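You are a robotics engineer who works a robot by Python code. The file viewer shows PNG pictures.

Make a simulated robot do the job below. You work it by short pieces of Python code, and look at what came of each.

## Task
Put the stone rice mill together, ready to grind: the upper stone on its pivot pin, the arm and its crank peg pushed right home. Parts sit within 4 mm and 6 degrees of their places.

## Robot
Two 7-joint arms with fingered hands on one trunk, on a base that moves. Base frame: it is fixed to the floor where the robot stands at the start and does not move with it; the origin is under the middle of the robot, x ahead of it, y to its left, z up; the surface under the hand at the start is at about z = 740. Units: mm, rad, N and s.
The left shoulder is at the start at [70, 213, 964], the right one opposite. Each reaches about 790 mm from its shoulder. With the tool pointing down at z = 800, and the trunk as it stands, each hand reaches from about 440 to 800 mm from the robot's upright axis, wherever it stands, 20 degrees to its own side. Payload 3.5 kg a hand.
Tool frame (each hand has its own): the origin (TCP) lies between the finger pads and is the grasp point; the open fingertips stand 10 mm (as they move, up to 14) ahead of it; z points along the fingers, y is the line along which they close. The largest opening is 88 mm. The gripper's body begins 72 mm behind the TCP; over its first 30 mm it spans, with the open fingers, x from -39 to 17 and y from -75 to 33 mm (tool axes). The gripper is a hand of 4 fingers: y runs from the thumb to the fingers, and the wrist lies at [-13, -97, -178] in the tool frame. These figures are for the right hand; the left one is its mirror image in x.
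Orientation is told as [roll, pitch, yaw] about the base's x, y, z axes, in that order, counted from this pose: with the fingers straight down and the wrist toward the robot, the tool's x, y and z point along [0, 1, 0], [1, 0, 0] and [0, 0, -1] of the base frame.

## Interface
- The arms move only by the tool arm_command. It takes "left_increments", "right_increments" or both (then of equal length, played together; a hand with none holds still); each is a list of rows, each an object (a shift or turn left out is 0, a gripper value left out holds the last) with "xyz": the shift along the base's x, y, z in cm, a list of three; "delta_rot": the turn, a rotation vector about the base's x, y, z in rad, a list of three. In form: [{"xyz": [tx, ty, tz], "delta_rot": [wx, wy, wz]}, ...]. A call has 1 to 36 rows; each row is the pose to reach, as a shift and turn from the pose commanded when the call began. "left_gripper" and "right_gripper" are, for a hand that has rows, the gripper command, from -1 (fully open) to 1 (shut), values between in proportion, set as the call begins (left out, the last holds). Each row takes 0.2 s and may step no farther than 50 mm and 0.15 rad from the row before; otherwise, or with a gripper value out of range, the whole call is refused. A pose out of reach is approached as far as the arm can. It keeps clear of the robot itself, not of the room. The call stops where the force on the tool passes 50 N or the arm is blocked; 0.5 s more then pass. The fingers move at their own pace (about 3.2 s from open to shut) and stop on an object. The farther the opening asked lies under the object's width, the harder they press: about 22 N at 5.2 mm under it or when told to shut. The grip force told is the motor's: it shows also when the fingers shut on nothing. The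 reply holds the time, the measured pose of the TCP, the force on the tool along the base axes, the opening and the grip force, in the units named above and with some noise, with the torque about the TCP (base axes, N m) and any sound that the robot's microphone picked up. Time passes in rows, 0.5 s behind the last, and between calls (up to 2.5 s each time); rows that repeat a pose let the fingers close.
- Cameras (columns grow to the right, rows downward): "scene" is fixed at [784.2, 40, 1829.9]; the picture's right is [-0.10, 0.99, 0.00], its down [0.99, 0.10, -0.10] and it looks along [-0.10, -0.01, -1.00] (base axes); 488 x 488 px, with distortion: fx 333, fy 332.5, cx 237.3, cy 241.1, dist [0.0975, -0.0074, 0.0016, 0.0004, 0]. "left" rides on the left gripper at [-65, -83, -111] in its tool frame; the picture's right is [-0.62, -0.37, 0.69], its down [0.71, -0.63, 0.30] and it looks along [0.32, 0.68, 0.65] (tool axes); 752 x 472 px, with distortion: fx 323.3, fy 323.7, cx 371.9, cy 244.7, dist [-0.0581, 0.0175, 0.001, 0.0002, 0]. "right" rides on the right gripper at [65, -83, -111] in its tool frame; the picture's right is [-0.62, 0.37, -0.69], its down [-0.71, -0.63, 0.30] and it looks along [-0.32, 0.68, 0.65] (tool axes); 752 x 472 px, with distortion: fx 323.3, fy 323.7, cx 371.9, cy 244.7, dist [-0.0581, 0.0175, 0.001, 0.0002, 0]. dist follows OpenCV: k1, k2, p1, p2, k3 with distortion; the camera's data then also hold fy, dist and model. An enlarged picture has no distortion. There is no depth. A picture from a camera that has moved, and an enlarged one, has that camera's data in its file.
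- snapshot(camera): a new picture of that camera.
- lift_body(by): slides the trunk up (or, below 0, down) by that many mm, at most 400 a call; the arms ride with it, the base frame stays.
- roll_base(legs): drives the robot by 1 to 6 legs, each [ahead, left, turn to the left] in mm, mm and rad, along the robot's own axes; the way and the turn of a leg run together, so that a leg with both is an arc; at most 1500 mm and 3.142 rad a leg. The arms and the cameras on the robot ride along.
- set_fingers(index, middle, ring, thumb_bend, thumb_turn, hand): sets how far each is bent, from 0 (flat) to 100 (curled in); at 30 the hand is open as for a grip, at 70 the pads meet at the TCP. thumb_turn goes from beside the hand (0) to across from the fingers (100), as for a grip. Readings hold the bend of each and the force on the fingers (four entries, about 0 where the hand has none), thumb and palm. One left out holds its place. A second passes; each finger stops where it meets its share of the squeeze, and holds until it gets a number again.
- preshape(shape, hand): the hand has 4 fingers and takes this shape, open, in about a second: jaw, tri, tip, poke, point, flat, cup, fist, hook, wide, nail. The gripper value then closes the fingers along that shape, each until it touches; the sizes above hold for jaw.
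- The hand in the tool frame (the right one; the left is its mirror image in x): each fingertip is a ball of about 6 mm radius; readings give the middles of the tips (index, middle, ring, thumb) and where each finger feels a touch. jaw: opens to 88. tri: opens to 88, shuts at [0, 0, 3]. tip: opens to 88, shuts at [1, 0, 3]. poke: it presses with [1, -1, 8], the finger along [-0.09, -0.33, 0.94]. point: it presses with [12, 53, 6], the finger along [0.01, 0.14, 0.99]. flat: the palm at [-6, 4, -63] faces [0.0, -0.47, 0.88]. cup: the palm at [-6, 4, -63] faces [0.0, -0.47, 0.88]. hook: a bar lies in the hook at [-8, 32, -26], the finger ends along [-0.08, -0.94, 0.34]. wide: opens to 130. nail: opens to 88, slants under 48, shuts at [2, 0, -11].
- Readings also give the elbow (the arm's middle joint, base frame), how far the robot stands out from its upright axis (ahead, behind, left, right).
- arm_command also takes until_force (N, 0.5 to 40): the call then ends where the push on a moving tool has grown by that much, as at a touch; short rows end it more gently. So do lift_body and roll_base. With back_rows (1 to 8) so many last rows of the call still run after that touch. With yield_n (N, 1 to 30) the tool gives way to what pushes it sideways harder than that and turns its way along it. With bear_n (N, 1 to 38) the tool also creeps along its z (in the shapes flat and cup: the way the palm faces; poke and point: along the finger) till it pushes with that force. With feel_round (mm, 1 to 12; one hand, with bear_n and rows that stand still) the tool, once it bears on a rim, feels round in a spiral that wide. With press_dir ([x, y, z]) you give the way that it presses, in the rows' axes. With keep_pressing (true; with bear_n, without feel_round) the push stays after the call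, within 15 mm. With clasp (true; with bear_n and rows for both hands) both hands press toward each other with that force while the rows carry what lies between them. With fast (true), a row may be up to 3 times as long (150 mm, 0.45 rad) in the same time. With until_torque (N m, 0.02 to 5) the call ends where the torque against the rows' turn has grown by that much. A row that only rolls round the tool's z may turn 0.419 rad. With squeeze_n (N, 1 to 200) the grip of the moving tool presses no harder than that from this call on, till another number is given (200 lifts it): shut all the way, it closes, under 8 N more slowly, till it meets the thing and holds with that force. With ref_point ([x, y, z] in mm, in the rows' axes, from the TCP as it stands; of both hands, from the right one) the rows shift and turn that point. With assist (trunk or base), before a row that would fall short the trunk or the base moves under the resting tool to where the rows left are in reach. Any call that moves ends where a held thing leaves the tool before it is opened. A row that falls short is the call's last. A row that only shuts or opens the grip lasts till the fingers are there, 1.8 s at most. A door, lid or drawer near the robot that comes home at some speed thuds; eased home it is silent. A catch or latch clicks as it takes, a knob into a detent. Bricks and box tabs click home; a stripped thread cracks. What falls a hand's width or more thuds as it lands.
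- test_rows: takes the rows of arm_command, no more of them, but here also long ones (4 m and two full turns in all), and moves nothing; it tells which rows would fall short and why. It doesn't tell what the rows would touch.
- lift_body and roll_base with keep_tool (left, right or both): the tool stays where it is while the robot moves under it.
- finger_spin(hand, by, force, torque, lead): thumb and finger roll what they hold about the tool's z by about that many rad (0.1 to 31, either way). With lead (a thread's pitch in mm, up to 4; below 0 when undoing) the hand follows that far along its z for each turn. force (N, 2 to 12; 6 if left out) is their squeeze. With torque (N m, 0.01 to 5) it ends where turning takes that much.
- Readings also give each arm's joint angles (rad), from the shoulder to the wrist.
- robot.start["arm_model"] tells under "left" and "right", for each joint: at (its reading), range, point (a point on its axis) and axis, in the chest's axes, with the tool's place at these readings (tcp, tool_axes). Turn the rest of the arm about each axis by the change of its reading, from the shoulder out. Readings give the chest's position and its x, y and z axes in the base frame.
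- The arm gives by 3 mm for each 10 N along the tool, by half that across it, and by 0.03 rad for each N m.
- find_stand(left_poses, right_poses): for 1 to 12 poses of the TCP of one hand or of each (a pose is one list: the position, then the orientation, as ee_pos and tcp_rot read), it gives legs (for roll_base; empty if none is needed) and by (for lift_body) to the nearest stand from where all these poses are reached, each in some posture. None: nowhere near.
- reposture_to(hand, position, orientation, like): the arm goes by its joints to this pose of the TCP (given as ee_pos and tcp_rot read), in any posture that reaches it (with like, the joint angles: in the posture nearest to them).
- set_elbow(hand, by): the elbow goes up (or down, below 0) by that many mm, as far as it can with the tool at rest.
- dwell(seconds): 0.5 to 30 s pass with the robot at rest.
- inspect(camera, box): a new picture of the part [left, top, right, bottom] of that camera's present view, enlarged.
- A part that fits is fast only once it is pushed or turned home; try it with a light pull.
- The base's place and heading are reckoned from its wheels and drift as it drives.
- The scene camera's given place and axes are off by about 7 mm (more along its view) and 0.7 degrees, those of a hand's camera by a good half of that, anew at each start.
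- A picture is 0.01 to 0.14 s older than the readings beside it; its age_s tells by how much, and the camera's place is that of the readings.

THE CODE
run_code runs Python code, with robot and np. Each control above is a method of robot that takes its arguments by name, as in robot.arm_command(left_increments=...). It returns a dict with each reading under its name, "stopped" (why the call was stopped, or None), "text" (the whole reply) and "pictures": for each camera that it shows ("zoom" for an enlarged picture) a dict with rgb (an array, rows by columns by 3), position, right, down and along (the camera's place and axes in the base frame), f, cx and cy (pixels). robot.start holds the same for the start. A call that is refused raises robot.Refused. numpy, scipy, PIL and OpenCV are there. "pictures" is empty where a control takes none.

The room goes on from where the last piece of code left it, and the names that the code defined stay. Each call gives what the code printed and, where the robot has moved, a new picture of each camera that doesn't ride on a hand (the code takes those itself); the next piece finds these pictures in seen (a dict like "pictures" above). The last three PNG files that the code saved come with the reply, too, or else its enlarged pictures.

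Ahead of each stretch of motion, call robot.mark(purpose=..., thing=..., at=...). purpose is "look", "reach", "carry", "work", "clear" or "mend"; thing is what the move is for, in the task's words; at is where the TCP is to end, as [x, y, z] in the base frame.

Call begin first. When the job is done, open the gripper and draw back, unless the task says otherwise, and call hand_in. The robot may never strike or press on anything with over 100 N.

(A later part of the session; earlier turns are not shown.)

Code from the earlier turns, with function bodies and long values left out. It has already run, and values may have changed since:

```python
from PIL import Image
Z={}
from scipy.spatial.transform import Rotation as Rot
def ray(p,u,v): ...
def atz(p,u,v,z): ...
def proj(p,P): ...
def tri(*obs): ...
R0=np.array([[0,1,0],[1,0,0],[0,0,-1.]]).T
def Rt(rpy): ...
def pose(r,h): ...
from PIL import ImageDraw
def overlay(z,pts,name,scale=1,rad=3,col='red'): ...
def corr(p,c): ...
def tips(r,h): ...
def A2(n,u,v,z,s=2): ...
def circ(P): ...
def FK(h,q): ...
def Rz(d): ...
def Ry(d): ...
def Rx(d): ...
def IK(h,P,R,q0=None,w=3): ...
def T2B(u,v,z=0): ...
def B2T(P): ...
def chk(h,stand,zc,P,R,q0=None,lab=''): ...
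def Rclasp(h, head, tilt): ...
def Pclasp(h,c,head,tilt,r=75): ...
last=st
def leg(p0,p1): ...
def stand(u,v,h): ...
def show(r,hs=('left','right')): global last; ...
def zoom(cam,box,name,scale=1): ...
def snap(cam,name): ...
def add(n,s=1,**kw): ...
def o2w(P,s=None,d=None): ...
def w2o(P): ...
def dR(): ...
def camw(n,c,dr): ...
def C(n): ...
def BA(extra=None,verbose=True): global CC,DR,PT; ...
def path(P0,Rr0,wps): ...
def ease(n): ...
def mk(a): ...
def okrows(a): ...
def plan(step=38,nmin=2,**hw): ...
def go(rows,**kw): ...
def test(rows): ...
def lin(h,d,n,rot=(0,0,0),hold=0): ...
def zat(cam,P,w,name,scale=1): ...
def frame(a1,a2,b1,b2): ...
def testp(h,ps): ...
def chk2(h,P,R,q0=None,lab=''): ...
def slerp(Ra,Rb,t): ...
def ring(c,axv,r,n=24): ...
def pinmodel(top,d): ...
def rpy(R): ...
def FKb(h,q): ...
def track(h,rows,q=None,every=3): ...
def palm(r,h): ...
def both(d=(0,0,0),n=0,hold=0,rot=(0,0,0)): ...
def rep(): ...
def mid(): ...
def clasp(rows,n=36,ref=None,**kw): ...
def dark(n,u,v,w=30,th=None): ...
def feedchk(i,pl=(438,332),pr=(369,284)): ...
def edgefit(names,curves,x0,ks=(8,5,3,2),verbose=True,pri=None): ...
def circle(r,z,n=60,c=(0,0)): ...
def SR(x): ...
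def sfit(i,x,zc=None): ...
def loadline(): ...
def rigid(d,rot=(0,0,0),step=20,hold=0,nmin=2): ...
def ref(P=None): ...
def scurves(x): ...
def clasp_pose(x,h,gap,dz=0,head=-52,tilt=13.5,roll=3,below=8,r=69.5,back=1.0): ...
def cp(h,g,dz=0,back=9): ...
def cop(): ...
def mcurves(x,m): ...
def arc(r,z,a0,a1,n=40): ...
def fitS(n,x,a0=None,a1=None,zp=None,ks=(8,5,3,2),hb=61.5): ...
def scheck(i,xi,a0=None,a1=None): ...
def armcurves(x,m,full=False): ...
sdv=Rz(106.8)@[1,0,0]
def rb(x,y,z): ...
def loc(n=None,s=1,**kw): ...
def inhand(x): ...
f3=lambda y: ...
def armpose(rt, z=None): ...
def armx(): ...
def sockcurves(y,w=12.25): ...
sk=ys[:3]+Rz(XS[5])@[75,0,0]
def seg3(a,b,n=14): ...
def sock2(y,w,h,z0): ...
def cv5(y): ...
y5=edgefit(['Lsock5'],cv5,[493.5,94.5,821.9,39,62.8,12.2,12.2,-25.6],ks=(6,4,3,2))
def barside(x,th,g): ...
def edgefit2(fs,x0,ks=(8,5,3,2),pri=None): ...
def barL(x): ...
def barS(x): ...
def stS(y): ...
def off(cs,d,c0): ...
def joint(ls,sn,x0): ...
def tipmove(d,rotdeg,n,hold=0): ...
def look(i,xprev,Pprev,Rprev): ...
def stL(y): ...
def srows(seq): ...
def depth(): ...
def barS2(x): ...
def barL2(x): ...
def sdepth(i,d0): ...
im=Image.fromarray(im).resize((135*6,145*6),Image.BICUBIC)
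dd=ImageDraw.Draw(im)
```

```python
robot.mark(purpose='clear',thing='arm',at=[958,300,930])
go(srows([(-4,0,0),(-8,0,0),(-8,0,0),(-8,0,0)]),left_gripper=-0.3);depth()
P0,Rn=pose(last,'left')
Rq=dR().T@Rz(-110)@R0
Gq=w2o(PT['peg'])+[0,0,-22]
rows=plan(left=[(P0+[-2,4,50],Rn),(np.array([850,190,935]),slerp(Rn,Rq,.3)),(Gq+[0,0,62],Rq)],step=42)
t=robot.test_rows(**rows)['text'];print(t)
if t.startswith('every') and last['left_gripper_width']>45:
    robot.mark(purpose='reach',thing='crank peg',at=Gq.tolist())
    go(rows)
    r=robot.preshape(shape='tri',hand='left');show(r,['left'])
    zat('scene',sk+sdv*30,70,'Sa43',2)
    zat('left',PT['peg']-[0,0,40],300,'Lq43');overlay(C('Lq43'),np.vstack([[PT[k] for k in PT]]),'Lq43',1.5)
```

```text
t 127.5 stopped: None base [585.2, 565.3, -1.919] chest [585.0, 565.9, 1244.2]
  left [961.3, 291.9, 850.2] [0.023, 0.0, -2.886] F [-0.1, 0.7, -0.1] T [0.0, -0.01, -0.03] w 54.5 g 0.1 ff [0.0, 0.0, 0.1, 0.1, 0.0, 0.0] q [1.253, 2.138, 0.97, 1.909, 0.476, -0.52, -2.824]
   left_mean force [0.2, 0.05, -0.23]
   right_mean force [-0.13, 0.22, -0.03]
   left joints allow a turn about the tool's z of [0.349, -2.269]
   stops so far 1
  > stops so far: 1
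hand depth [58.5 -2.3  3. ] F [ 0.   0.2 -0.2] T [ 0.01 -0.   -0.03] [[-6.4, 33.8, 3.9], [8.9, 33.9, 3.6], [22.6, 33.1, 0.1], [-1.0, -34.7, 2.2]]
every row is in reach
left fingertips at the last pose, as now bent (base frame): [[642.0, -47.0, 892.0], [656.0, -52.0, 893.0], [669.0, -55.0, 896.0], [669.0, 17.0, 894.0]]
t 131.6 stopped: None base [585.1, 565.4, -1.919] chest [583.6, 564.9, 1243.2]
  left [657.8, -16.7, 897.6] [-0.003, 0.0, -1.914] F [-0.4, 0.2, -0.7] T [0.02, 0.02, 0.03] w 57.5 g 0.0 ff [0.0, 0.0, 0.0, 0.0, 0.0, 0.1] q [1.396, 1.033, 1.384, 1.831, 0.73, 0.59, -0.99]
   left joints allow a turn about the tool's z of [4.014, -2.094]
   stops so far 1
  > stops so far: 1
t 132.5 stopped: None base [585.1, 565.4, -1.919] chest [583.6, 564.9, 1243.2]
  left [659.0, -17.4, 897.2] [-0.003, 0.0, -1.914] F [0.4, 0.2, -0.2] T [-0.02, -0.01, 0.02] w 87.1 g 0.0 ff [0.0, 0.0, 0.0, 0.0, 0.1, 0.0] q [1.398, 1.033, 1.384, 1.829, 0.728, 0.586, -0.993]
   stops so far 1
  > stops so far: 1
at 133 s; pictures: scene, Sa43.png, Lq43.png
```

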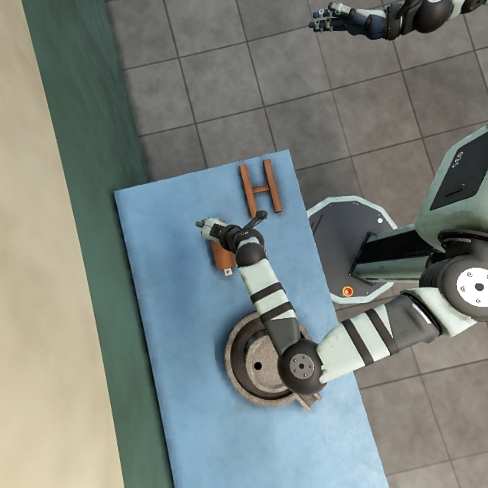

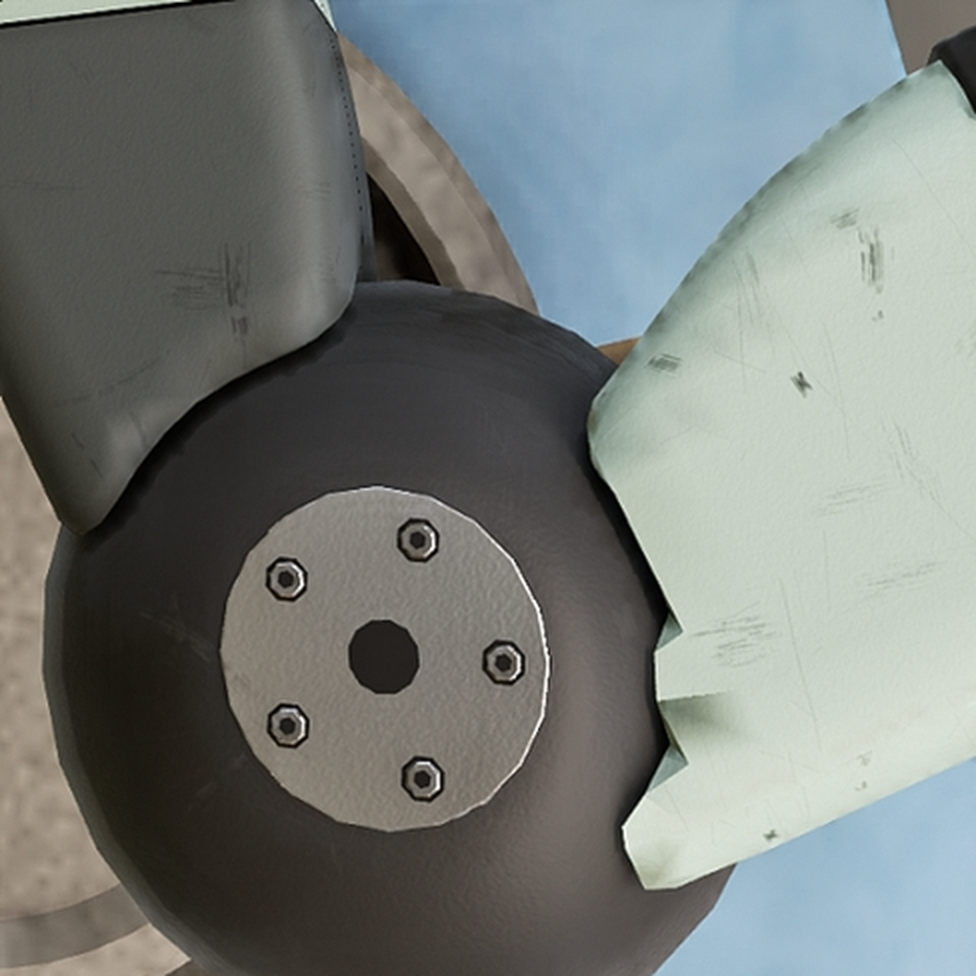

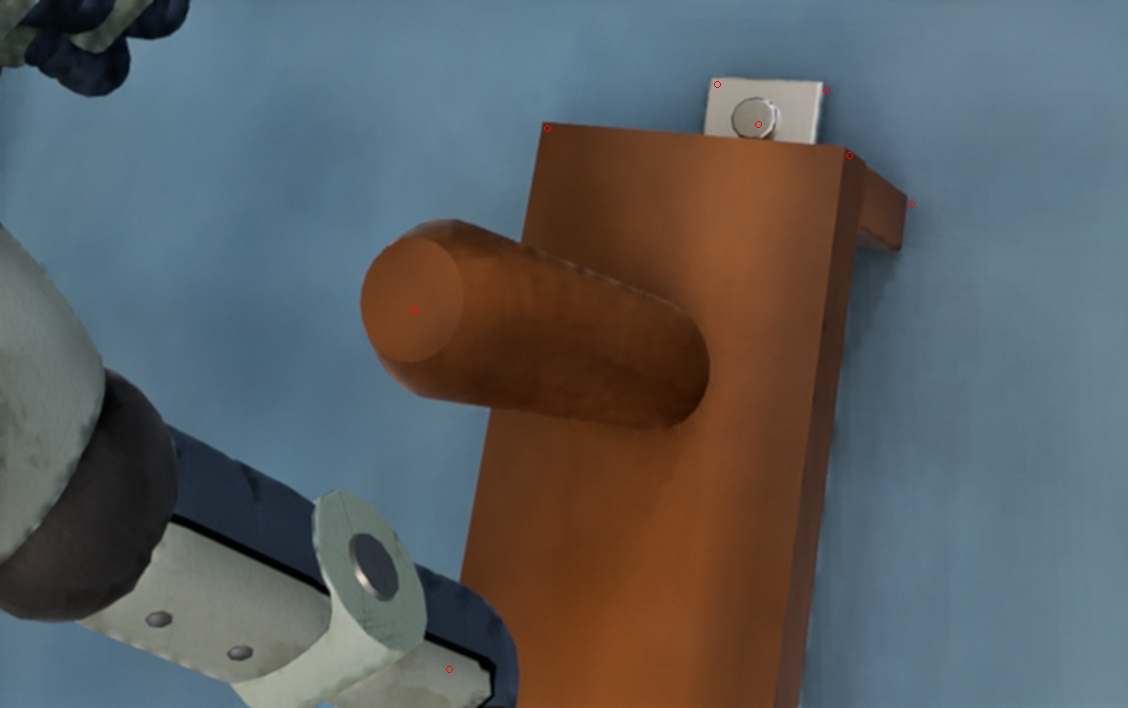

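```python
yt=edgefit2({'Lq43':lambda y:[circle(y[2],856.4,40,y[:2])]},np.r_[A2('Lq43',412,300,856.4,1.5)[:2],9.1],ks=(4,3,2))
PQ=np.r_[yt[:2],856.4];Gq=w2o(PQ)+[0,0,-22]-Rq@[0,-1,0];print(Gq)
go(plan(left=[(Gq,Rq)],step=16),left_gripper=0.08,squeeze_n=8)
def pegtop(n):
    y=edgefit2({n:lambda y:[circle(yt[2],y[2],40,y[:2])]},PQ,ks=(10,6,3,2),pri=lambda y:[(y[2]-856.4)*3]*10)
    P,R=pose(last,'left');print('peg top in tool',R.T@(w2o(y)-P),last['left_fingertips']);return y
zat('left',PQ-[0,0,25],260,'Lq44');y=pegtop('Lq44')
overlay(C('Lq44'),np.vstack([circle(yt[2],y[2],40,y[:2]),circle(13.5,y[2]-25,60,y[:2]),o2w(tips(last,'left'))]),'Lq44',1.5,1.5);
```

```text
[652.88 -21.23   9.02] 39 med 0.03
[657.597 -20.077 833.994]
t 134.8 stopped: None base [585.1, 565.4, -1.919] chest [583.5, 564.8, 1243.2]
  left [657.4, -18.9, 832.6] [-0.002, 0.0, -1.916] F [-0.1, -0.7, 0.2] T [0.05, 0.02, -0.01] w 40.4 g 0.1 ff [0.0, 0.0, 0.0, 0.1, 0.0, 0.0] q [1.283, 0.958, 1.29, 1.688, 0.483, 0.588, -1.108]
   left joints allow a turn about the tool's z of [2.269, -1.745]
   stops so far 1
  > stops so far: 1
[650.57 -19.03 856.35] 40 med 0.7
peg top in tool [ -2.38   -1.245 -23.335] [[-7.5, 26.3, 2.8], [7.5, 25.8, 3.1], [19.6, -6.4, -46.0], [0.0, -26.5, 2.6]]
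at 135 s; pictures: scene, Lq44.png
```

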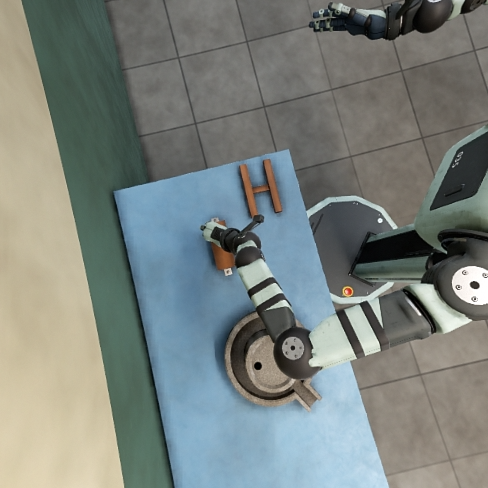

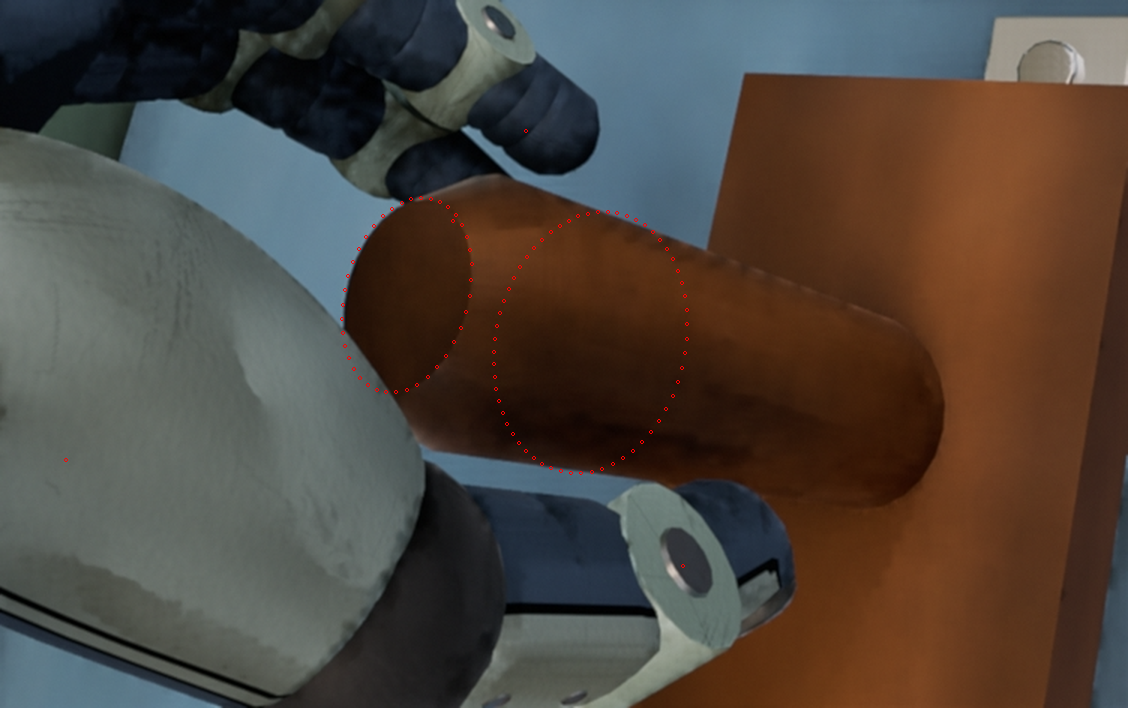

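```python
def sil(cam,c,axv,r,s0,s1,n=16):
    d=c-cam;d=d-axv*(d@axv);D=np.linalg.norm(d);d/=D;p=np.cross(axv,d);k=r/D
    return [seg3(c+axv*s0+r*(g*np.sqrt(1-k*k)*p-k*d),c+axv*s1+r*(g*np.sqrt(1-k*k)*p-k*d),n) for g in (1,-1)]
def neararc(cam,c,axv,r,half=70,n=24):
    d=cam-c;d=d-axv*(d@axv);d/=np.linalg.norm(d);p=np.cross(axv,d);t=np.radians(np.linspace(-half,half,n));return c+r*(np.outer(np.cos(t),d)+np.outer(np.sin(t),p))
dn=np.array([0,0,-1.])
def pegc(n,c,rt,rb_,L,axv=dn):
    cam=C(n)['position'];return [ring(c,axv,rt,40),neararc(cam,c+axv*L,axv,rb_)]+sil(cam,c,axv,rb_,12,L-3)
for n,c in [('Lrack',PT['peg']),('Rrack',PT['peg']),('Lq43',PQ),('Lq44',y)]:
    yy=edgefit2({n:lambda y:pegc(n,y[:3],y[3],13.5,y[4])},np.r_[c,9.1,78],ks=(7,4,3,2))
    if n[1]=='q': P,R=pose(last,'left');print(R.T@(w2o(yy[:3])-P))
overlay(C('Lq44'),np.vstack(pegc('Lq44',yy[:3],yy[3],13.5,yy[4])),'o1',1.5,1.2)
z=Z['Lq44'];P,R=pose(last,'left');print(R.T@(z['position']-P),R.T@(w2o(C('Lq44')['position'])-P))
yy2=edgefit2({'arm':lambda y:[circle(y[2],856.4,40,y[:2]),arc(y[3],846.4,100,290)+[y[0],y[1],0]]},[653.7,-19.7,9.1,13.4],ks=(3,2,2))
```

```text
[662.28 -23.96 848.5    9.34  79.69] 90 med 0.41
[662.7  -14.44 847.32   9.36  80.43] 93 med 0.21
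[654.3  -25.47 850.04   9.4   80.  ] 94 med 0.26
[  3.33    3.547 -17.037]
[652.24 -23.47 852.43   9.28  80.03] 89 med 0.37
[  0.708   2.358 -19.423]
[ -66.625  -82.709 -109.667] [ -66.814  -78.871 -104.772]
[653.26 -20.15   8.92  13.74] 79 med 0.04
at 135 s; pictures: o1.png
```

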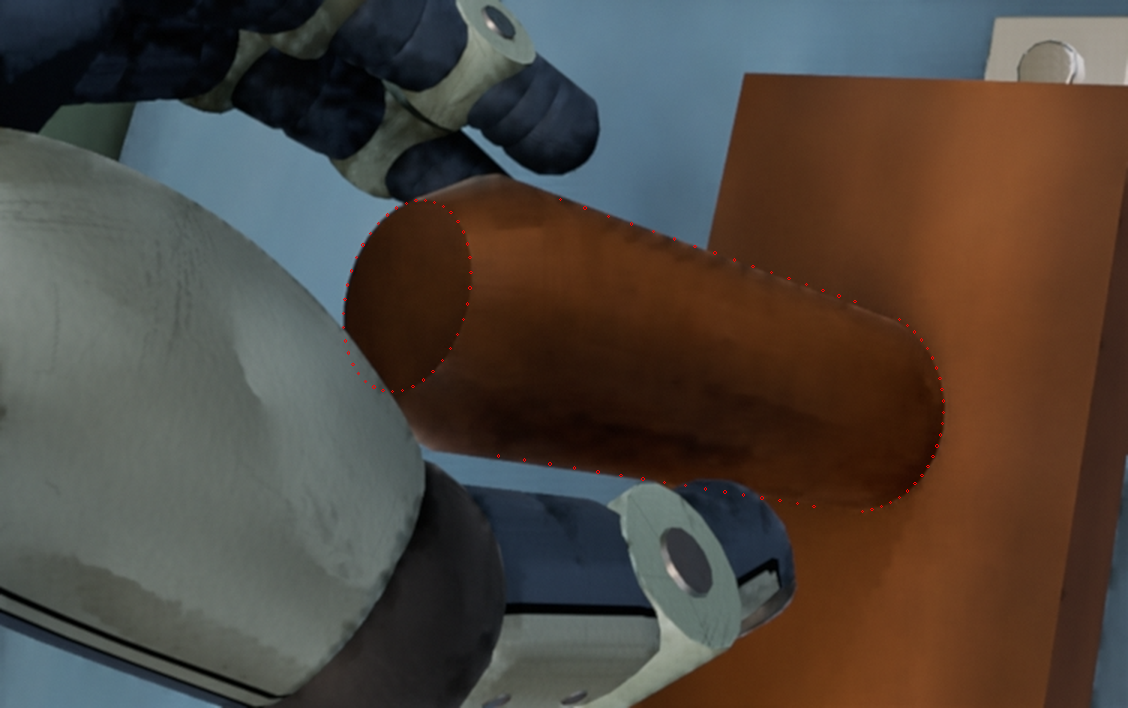

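```python
r=go(lin('left',Rq@[0.4,0.5,0],1,hold=5),left_gripper=1.0,squeeze_n=8);print(r['left_fingertips'],r['left_bend'])
zat('left',PQ-[0,0,25],260,'Lq45',1.5);
```

```text
t 137.1 stopped: None base [585.1, 565.4, -1.919] chest [583.5, 564.8, 1243.2]
  left [657.3, -20.6, 833.0] [-0.001, 0.0, -1.914] F [-0.9, -0.7, 1.3] T [-0.02, 0.0, 0.02] w 19.3 g 8.1 ff [4.4, 3.4, 0.0, 0.0, 7.8, 0.1] q [1.285, 0.958, 1.29, 1.686, 0.485, 0.585, -1.108]
   left_mean force [0.21, 0.09, 0.13]
   left_touch [[-6.4, 12.8, 3.1], [5.9, 10.7, 3.4], None, [-0.7, -12.7, 3.2]]
   right_mean force [-0.27, -0.07, -0.07]
   left joints allow a turn about the tool's z of [2.269, -1.745]
   stops so far 1
  > stops so far: 1
[[-7.0, 15.0, 2.8], [7.0, 13.8, 2.7], [21.4, -5.3, -53.7], [-0.1, -17.7, 3.4]] [61.0, 62.0, 100.0, 60.0, 100.0]
at 137 s; pictures: scene, Lq45.png
```

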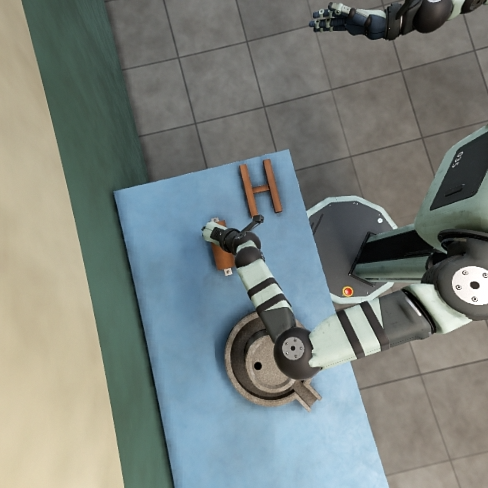

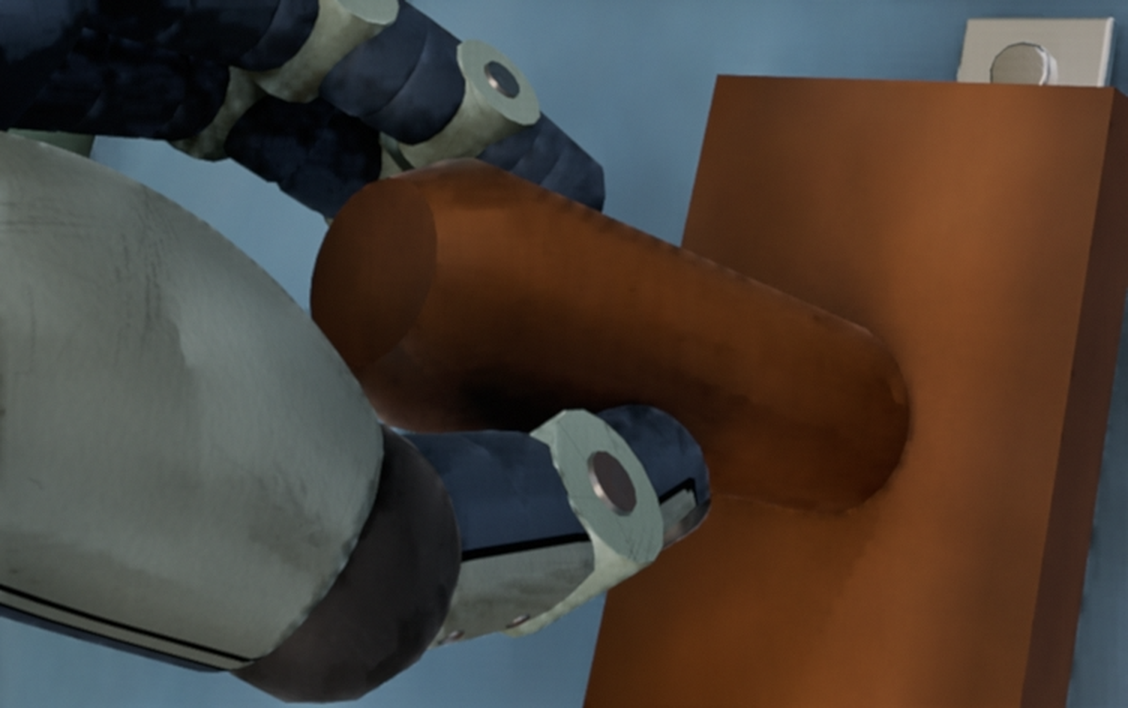

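```python
robot.mark(purpose='carry',thing='crank peg',at=[959,305,915])
r=go({'left_increments':mk([[0,0,z,0,0,0] for z in [3,9,17,27,37,45]])},until_force=5);print(r['left_fingertips'],r['left_bend'])
zat('left',PQ-[0,0,0],300,'Lq46',1.5);snap('right','R46');
```

```text
t 139.4 stopped: None base [585.1, 565.4, -1.919] chest [583.5, 564.9, 1243.0]
  left [658.1, -21.0, 877.9] [-0.001, 0.0, -1.914] F [0.0, -0.1, -0.5] T [0.0, 0.01, 0.0] w 19.3 g 7.7 ff [4.5, 3.4, 0.1, 0.0, 7.8, 0.0] q [1.365, 1.011, 1.356, 1.782, 0.653, 0.586, -1.033]
   left_touch [[-5.8, 12.7, 3.7], [5.7, 11.0, 2.6], None, [0.5, -13.1, 3.4]]
   left joints allow a turn about the tool's z of [4.189, -1.92]
   stops so far 1
  > stops so far: 1
[[-7.0, 15.0, 2.8], [7.0, 13.8, 2.7], [21.6, -4.0, -55.0], [-0.1, -17.7, 3.4]] [61.0, 63.0, 100.0, 60.0, 100.0]
at 139 s; pictures: scene, Lq46.png, R46.png
```

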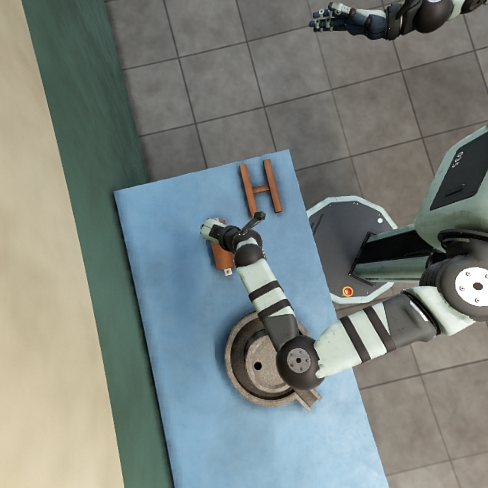

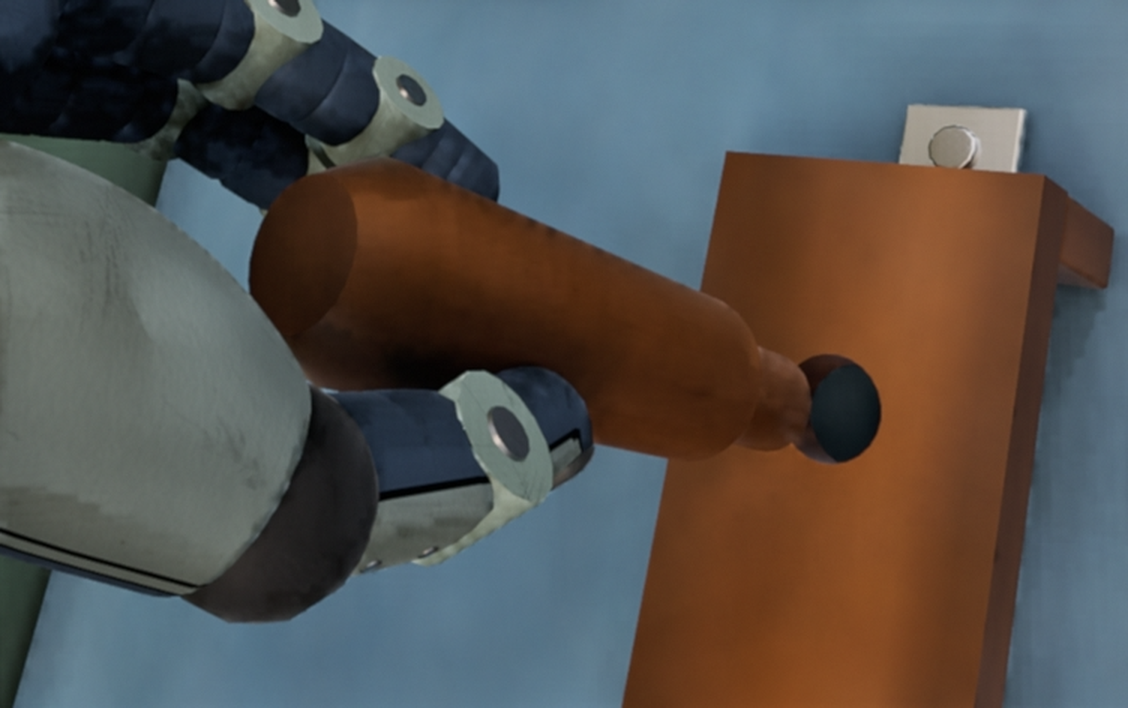

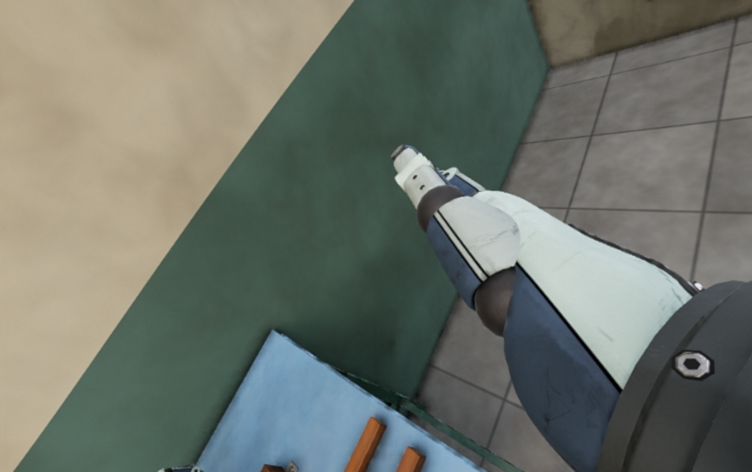

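```python
def cone(cam,c,axv,r0,r1,s0,s1,n=16):
    a=sil(cam,c,axv,r0,s0,s0,1);b=sil(cam,c,axv,r1,s1,s1,1);return [seg3(p[0],q[0],n) for p,q in zip(a,b)]
def paxis(y): return Rot.from_rotvec(np.radians([y[3],y[4],0])).as_matrix()@dn
def pegfull(cam,y,m):
    rt,r0,r1,L,rte,Lt=m;c=y[:3];a=paxis(y)
    return [ring(c,a,rt,40),neararc(cam,c+a*L,a,r1,80)]+cone(cam,c,a,r0,r1,10,L)+[neararc(cam,c+a*(L+Lt),a,rte,85)]+sil(cam,c,a,rte,L+15,L+Lt,5)
for n in ['Lrack','Rrack']:
    cam=C(n)['position'];edgefit2({n:lambda y:pegfull(cam,np.r_[y[:3],0,0],np.r_[y[3:6],78,8,20])[:4]},np.r_[PT['peg'],9,13.8,12.8],ks=(4,3,2))
cam=C('Lq46')['position']
yq=edgefit2({'Lq46':lambda y:pegfull(cam,y,np.r_[9,y[5],y[6],78,y[7],y[8]])},np.r_[651,-21,900.5,0,0,14,12.6,8,22],ks=(10,6,4,3,2),pri=lambda y:(y[5:7]-[14,12.5])*10)
overlay(C('Lq46'),np.vstack(pegfull(cam,yq,np.r_[9,yq[5],yq[6],78,yq[7],yq[8]])),'o1',1.5,1.2)
P0,Rn=pose(last,'left');qtop=Rn.T@(w2o(yq[:3])-P0);qax=Rn.T@dR().T@paxis(yq);print(qtop,qax)
HO=np.array([959.7,307.8,859])
for yy in [-150,-160,-135]:
    R2=Rz(yy)@R0;P2=HO+[0,0,14]-R2@(qtop+qax*102)
    rows=plan(left=[(np.array([780,110,955]),slerp(Rn,R2,.5)),(P2,R2)],step=40)
    t=robot.test_rows(**rows)['text'].split('\n')[0];print(yy,t)
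    testp('left',[(np.array([780,110,955]),slerp(Rn,R2,.5)),(P2,R2),(P2-[0,0,45],R2)])
```

```text
[654.48 -19.69 856.57   9.03  13.38  12.51] 91 med 0.25
[653.08 -20.35 857.7    8.98  13.33  12.41] 94 med 0.25
[649.63 -20.1  902.56  -1.1   -2.11  13.32  12.48   8.15  26.11] 100 med 0.25
[ -4.248  -1.66  -24.253] [0.042 0.006 0.999]
-150 every row is in reach
every row is in reach
-160 every row is in reach
every row is in reach
-135 every row is in reach
every row is in reach
at 139 s; pictures: scene, o1.png
```

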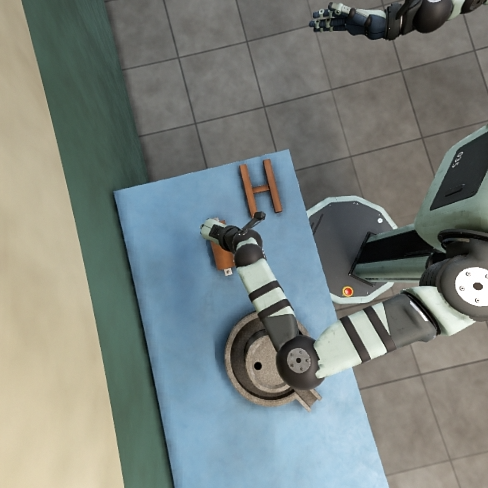

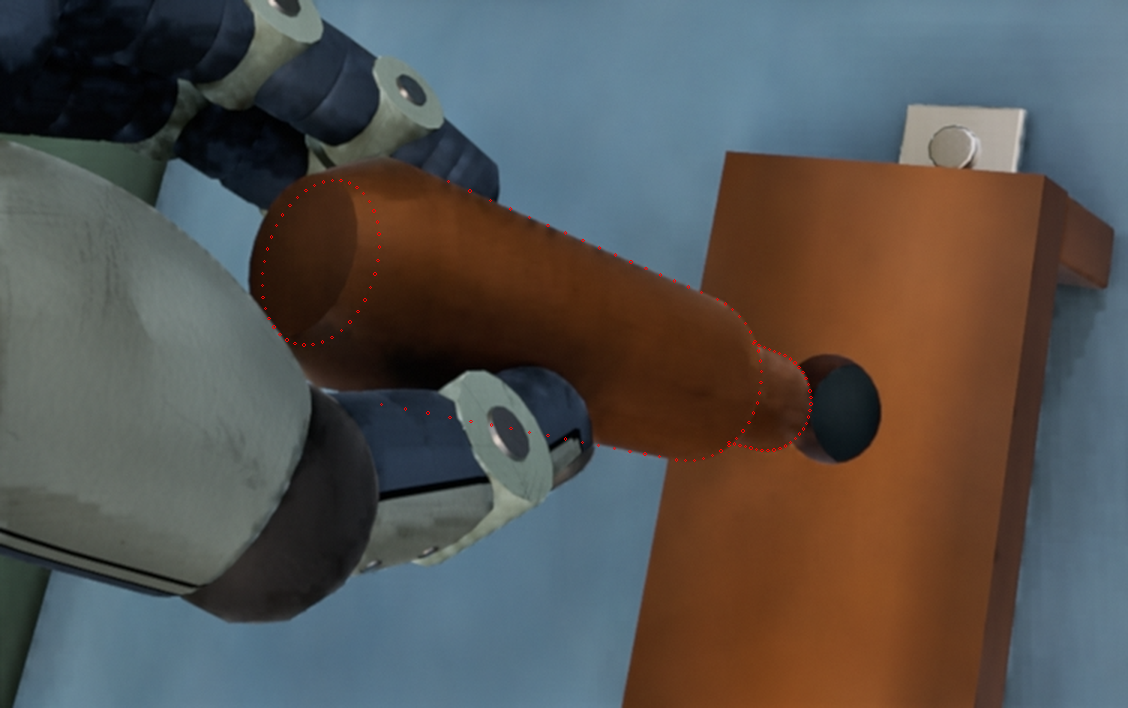

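```python
c_=A2('Lq46',303,258,902,1.5)
yq=edgefit2({'Lq46':lambda y:pegfull(cam,y,np.r_[9,13.4,12.45,78,y[5],y[6]])},np.r_[c_,-1,-1.5,8,24],ks=(8,6,4,3,2))
MQ=np.r_[9,13.4,12.45,78,yq[5],yq[6]]
overlay(C('Lq46'),np.vstack(pegfull(cam,yq,MQ)),'o1',1.5,1.2)
qtop=Rn.T@(w2o(yq[:3])-P0);qax=Rn.T@dR().T@paxis(yq);print(qtop,qax)
def upright(R):
    a=R@qax;v=np.cross(a,dn);return Rot.from_rotvec(v).as_matrix()@R
R2=upright(Rz(-150)@R0);P2=HO+[0,0,12]-R2@(qtop+qax*(78+yq[6]+2))
rows=plan(left=[(np.array([780,110,958]),slerp(Rn,R2,.5)),(P2+[-25,-28,14],slerp(Rn,R2,.95)),(P2,R2)],step=36)
t=robot.test_rows(**rows)['text'].split('\n')[0];print(t,P2)
if t.startswith('every') and qax[2]>0.995:
    r=go(rows);print(r['left_fingertips'])
    P,R=pose(last,'left')
    zat('left',o2w(P+R@[0,0,25]),300,'Lq47',1.5)
    zat('scene',o2w(HO),60,'Sq47',2)
```

```text
[650.3  -23.5  902.53   1.59  -1.52   8.02  23.7 ] 118 med 0.23
[ -2.465   1.31  -24.217] [ 0.017 -0.035  0.999]
every row is in reach [961.128 306.245 950.412]
t 144.1 stopped: None base [585.1, 565.4, -1.919] chest [584.5, 566.1, 1243.1]
  left [960.7, 307.0, 948.8] [-0.017, -0.035, -2.619] F [0.5, -0.3, 0.9] T [0.0, -0.02, 0.0] w 19.3 g 7.7 ff [4.6, 2.9, 0.1, 0.0, 7.3, 0.1] q [1.269, 2.499, 1.299, 2.128, 0.733, -0.585, -2.58]
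   left_touch [[-6.4, 12.0, 3.1], [5.1, 11.2, 3.5], None, [-0.1, -13.2, 2.7]]
   left joints allow a turn about the tool's z of [0.524, -1.047]
   stops so far 1
  > stops so far: 1
[[-7.0, 15.0, 2.8], [6.7, 14.5, 2.6], [21.6, -4.0, -55.0], [-0.1, -17.7, 3.4]]
at 144 s; pictures: scene, o1.png, Lq47.png, Sq47.png
```

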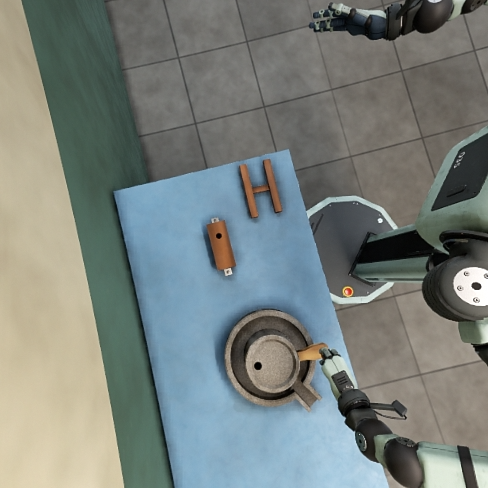

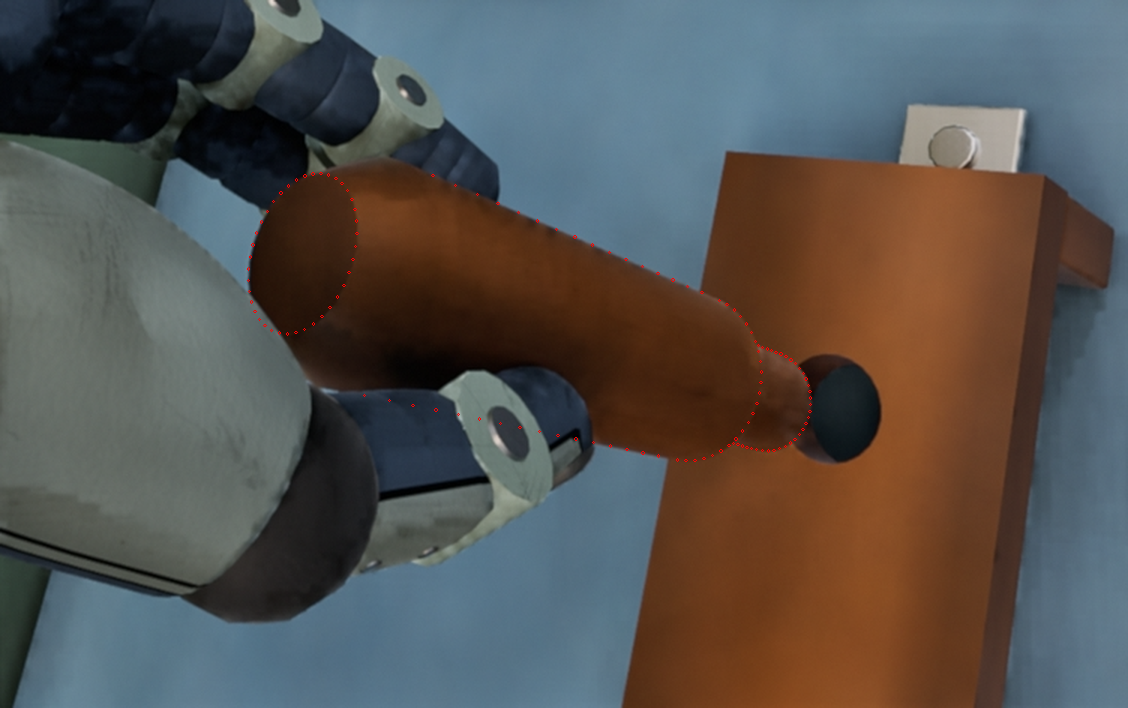

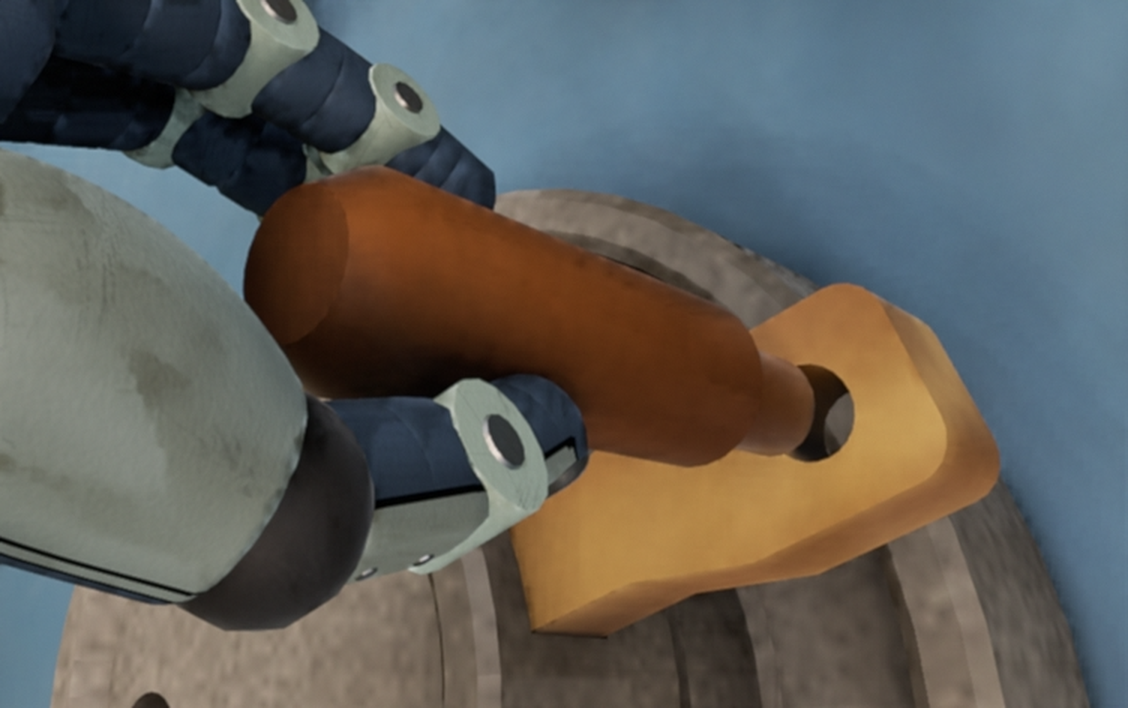

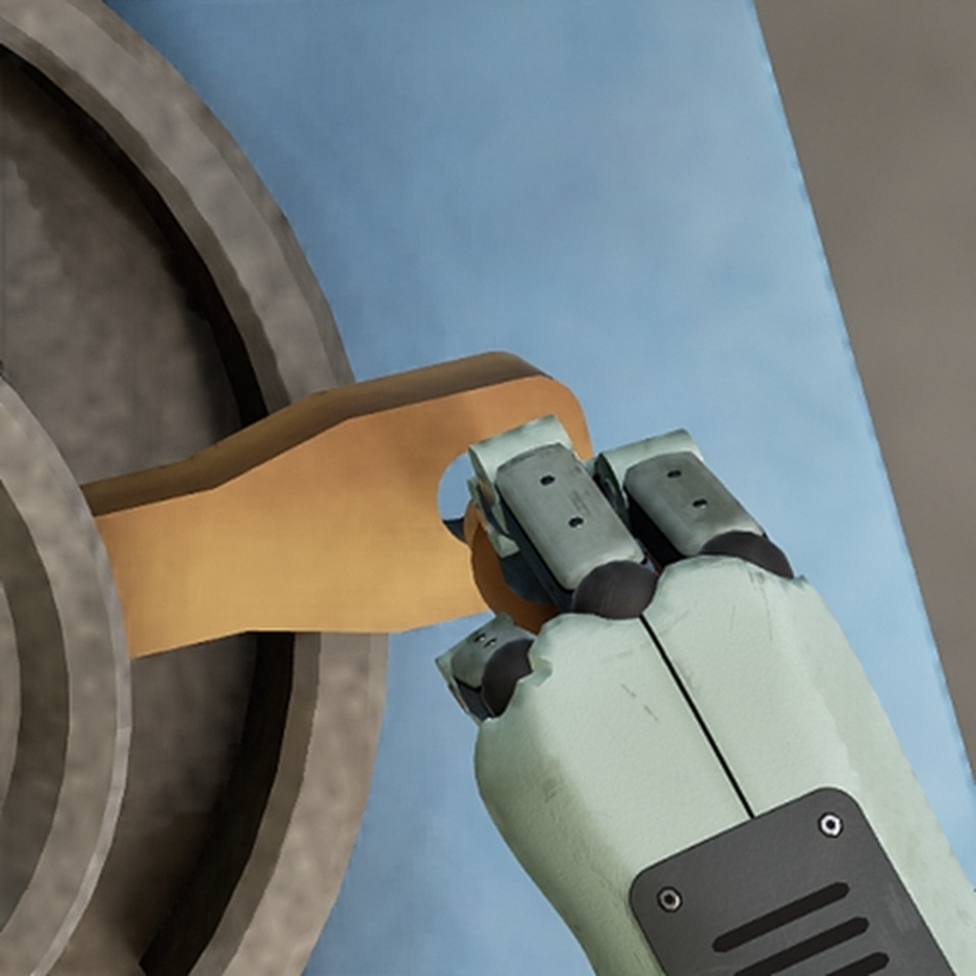

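```python
def barL3(x):
    R=SR(x);cs=[seg3([-13,18,0],[20,18,0]),seg3([20,18,0],[45,12,0]),seg3([45,12,0],[64,12,0]),seg3([-13,18,-24],[20,18,-24]),seg3([20,18,-24],[45,12,-24]),seg3([45,12,-24],[64,12,-24]),
      seg3([-13,-18,0],[0,-18,0],8),seg3([-20,-10,0],[-20,10,0]),seg3([-20,-10,-24],[-20,10,-24])]
    return [c@R.T+x[:3] for c in cs]
def barS3(x):
    R=SR(x);cs=[seg3([-13,-18,0],[20,-18,0]),seg3([20,-18,0],[45,-12,0]),seg3([45,-12,0],[62,-12,0]),seg3([-13,-18,-24],[20,-18,-24]),seg3([8,18,0],[20,18,0],8),seg3([20,18,0],[45,12,0]),seg3([45,12,0],[62,12,0]),arc(8.2,0,-55,30,20)]
    return [c@R.T+x[:3] for c in cs]
def pjoint(ln,sn,x0,sarc=(235,272),harc=100):
    cam=C(ln[0])['position'];c0=x0[:3].copy()
    def fl(x): return barL3(x[:6])+[neararc(cam,x[:3],dn,8.2,harc,30)]+pegfull(cam,x[6:11],MQ)
    def fs(x):
        tp=x[6:9]+paxis(x[6:11])*(78+MQ[5]);cs=barS3(x[:6])
        if sarc: cs.append(arc(8,0,*sarc,14)+tp)
        return off(cs,np.r_[x[11:13],0,0,0,x[13]],c0)
    F={n:fl for n in ln};F[sn]=fs
    x=edgefit2(F,x0,ks=(7,5,3,2,2))
    tp=x[6:9]+paxis(x[6:11])*(78+MQ[5]);e=tp-x[:3];print('tip-hole',e.round(2),'rel tilt',(x[9:11]-x[3:5]).round(2))
    overlay(C(ln[0]),np.vstack(fl(x)),'o1',1.5,1.0);overlay(C(sn),np.vstack(fs(x)),'o2',2,1.0);return x,e
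zat('left',o2w(HO),140,'Lq47z');zat('scene',o2w(HO)-sdv*22,36,'Sq47z')
hL=A2('Lq47',813,413,858.5,1.5);hS=A2('Sq47',484,494,858.5)
P,R=pose(last,'left');tq=A2('Lq47',296,266,o2w(P+R@qtop)[2],1.5)
xp,e=pjoint(['Lq47','Lq47z'],'Sq47z',np.r_[hL,0,0,-73,tq,0,0,(hS-hL)[:2],0],sarc=None)
xp,e=pjoint(['Lq47','Lq47z'],'Sq47z',xp)
```

```text
[954.27 307.1  857.55  -1.41  -0.58 -71.51 955.74 305.68 973.43   0.96   0.19   3.44  -2.41  -3.92] 506 med 0.25
tip-hole [ 1.13  0.28 14.2 ] rel tilt [2.37 0.78]
[954.17 306.89 856.97  -1.34  -0.62 -71.49 955.92 306.04 973.8    0.85   0.26   3.63  -1.98  -4.14] 520 med 0.25
tip-hole [ 1.29  0.66 15.14] rel tilt [2.19 0.88]
at 144 s; pictures: Sq47z.png, o1.png, o2.png
```

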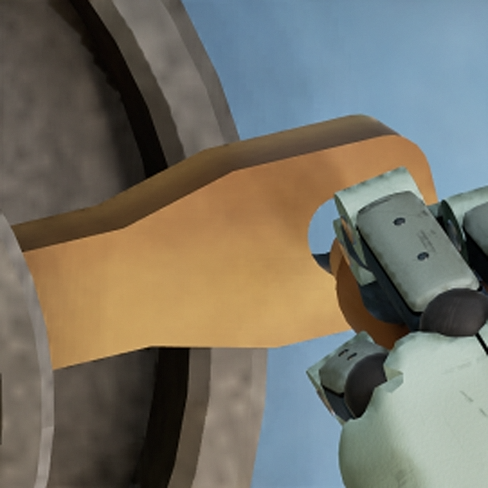

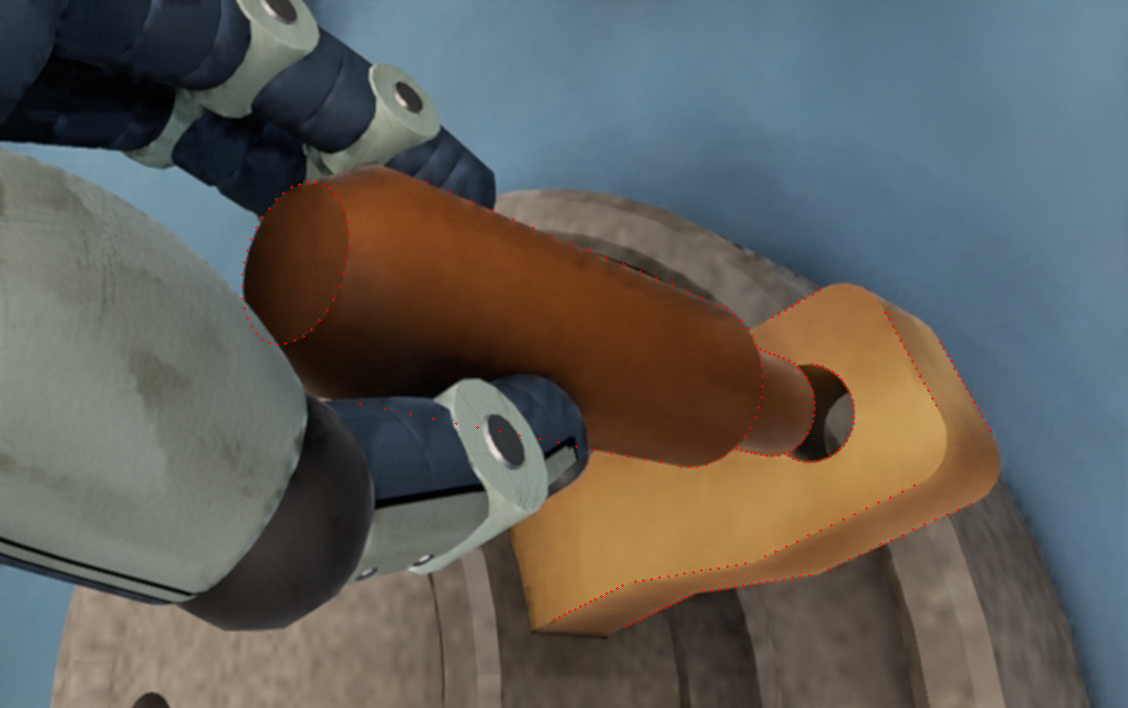

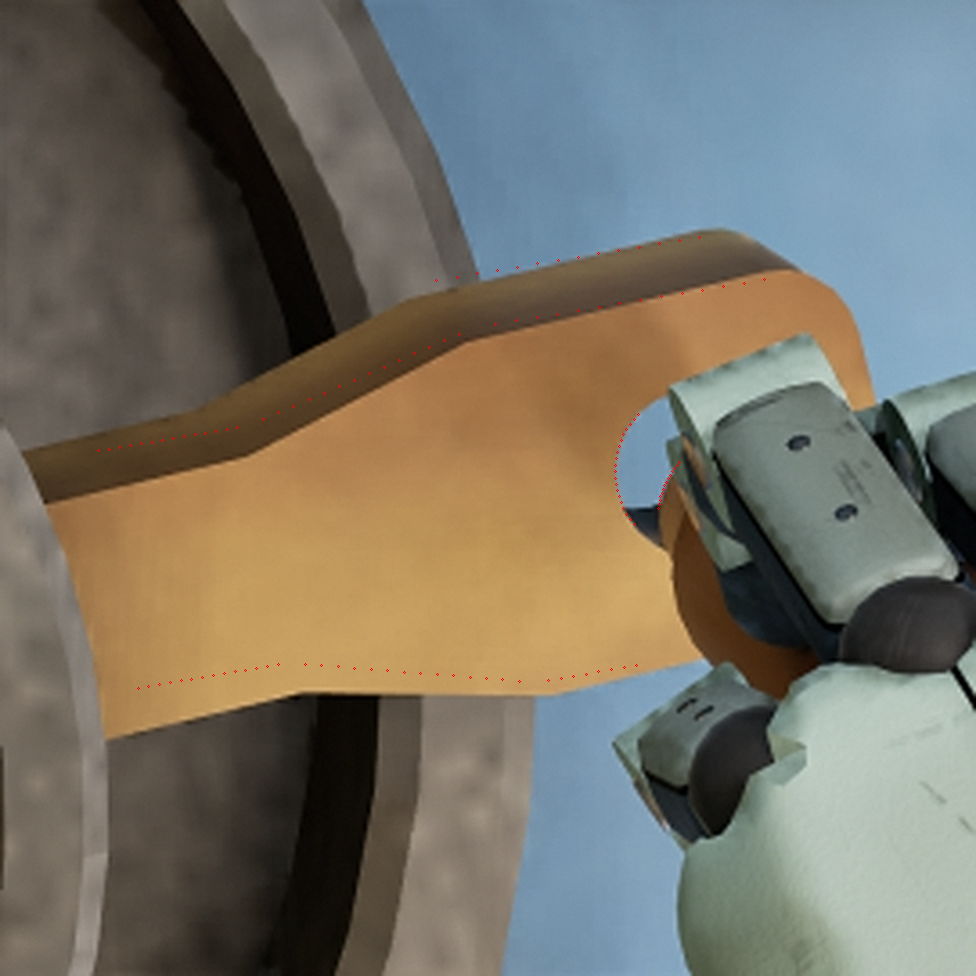

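```python
x0_=xp.copy();x0_[13]=-0.3;x0_[11:13]=[4.1,-2.0]
xp,e=pjoint(['Lq47','Lq47z'],'Sq47z',x0_,sarc=(245,300))
```

```text
[954.18 306.94 857.11  -1.35  -0.64 -71.5  955.94 306.08 973.85   0.83   0.27   3.56  -2.09  -0.23] 573 med 0.26
tip-hole [ 1.28  0.63 15.05] rel tilt [2.18 0.91]
at 144 s; pictures: o1.png, o2.png
```

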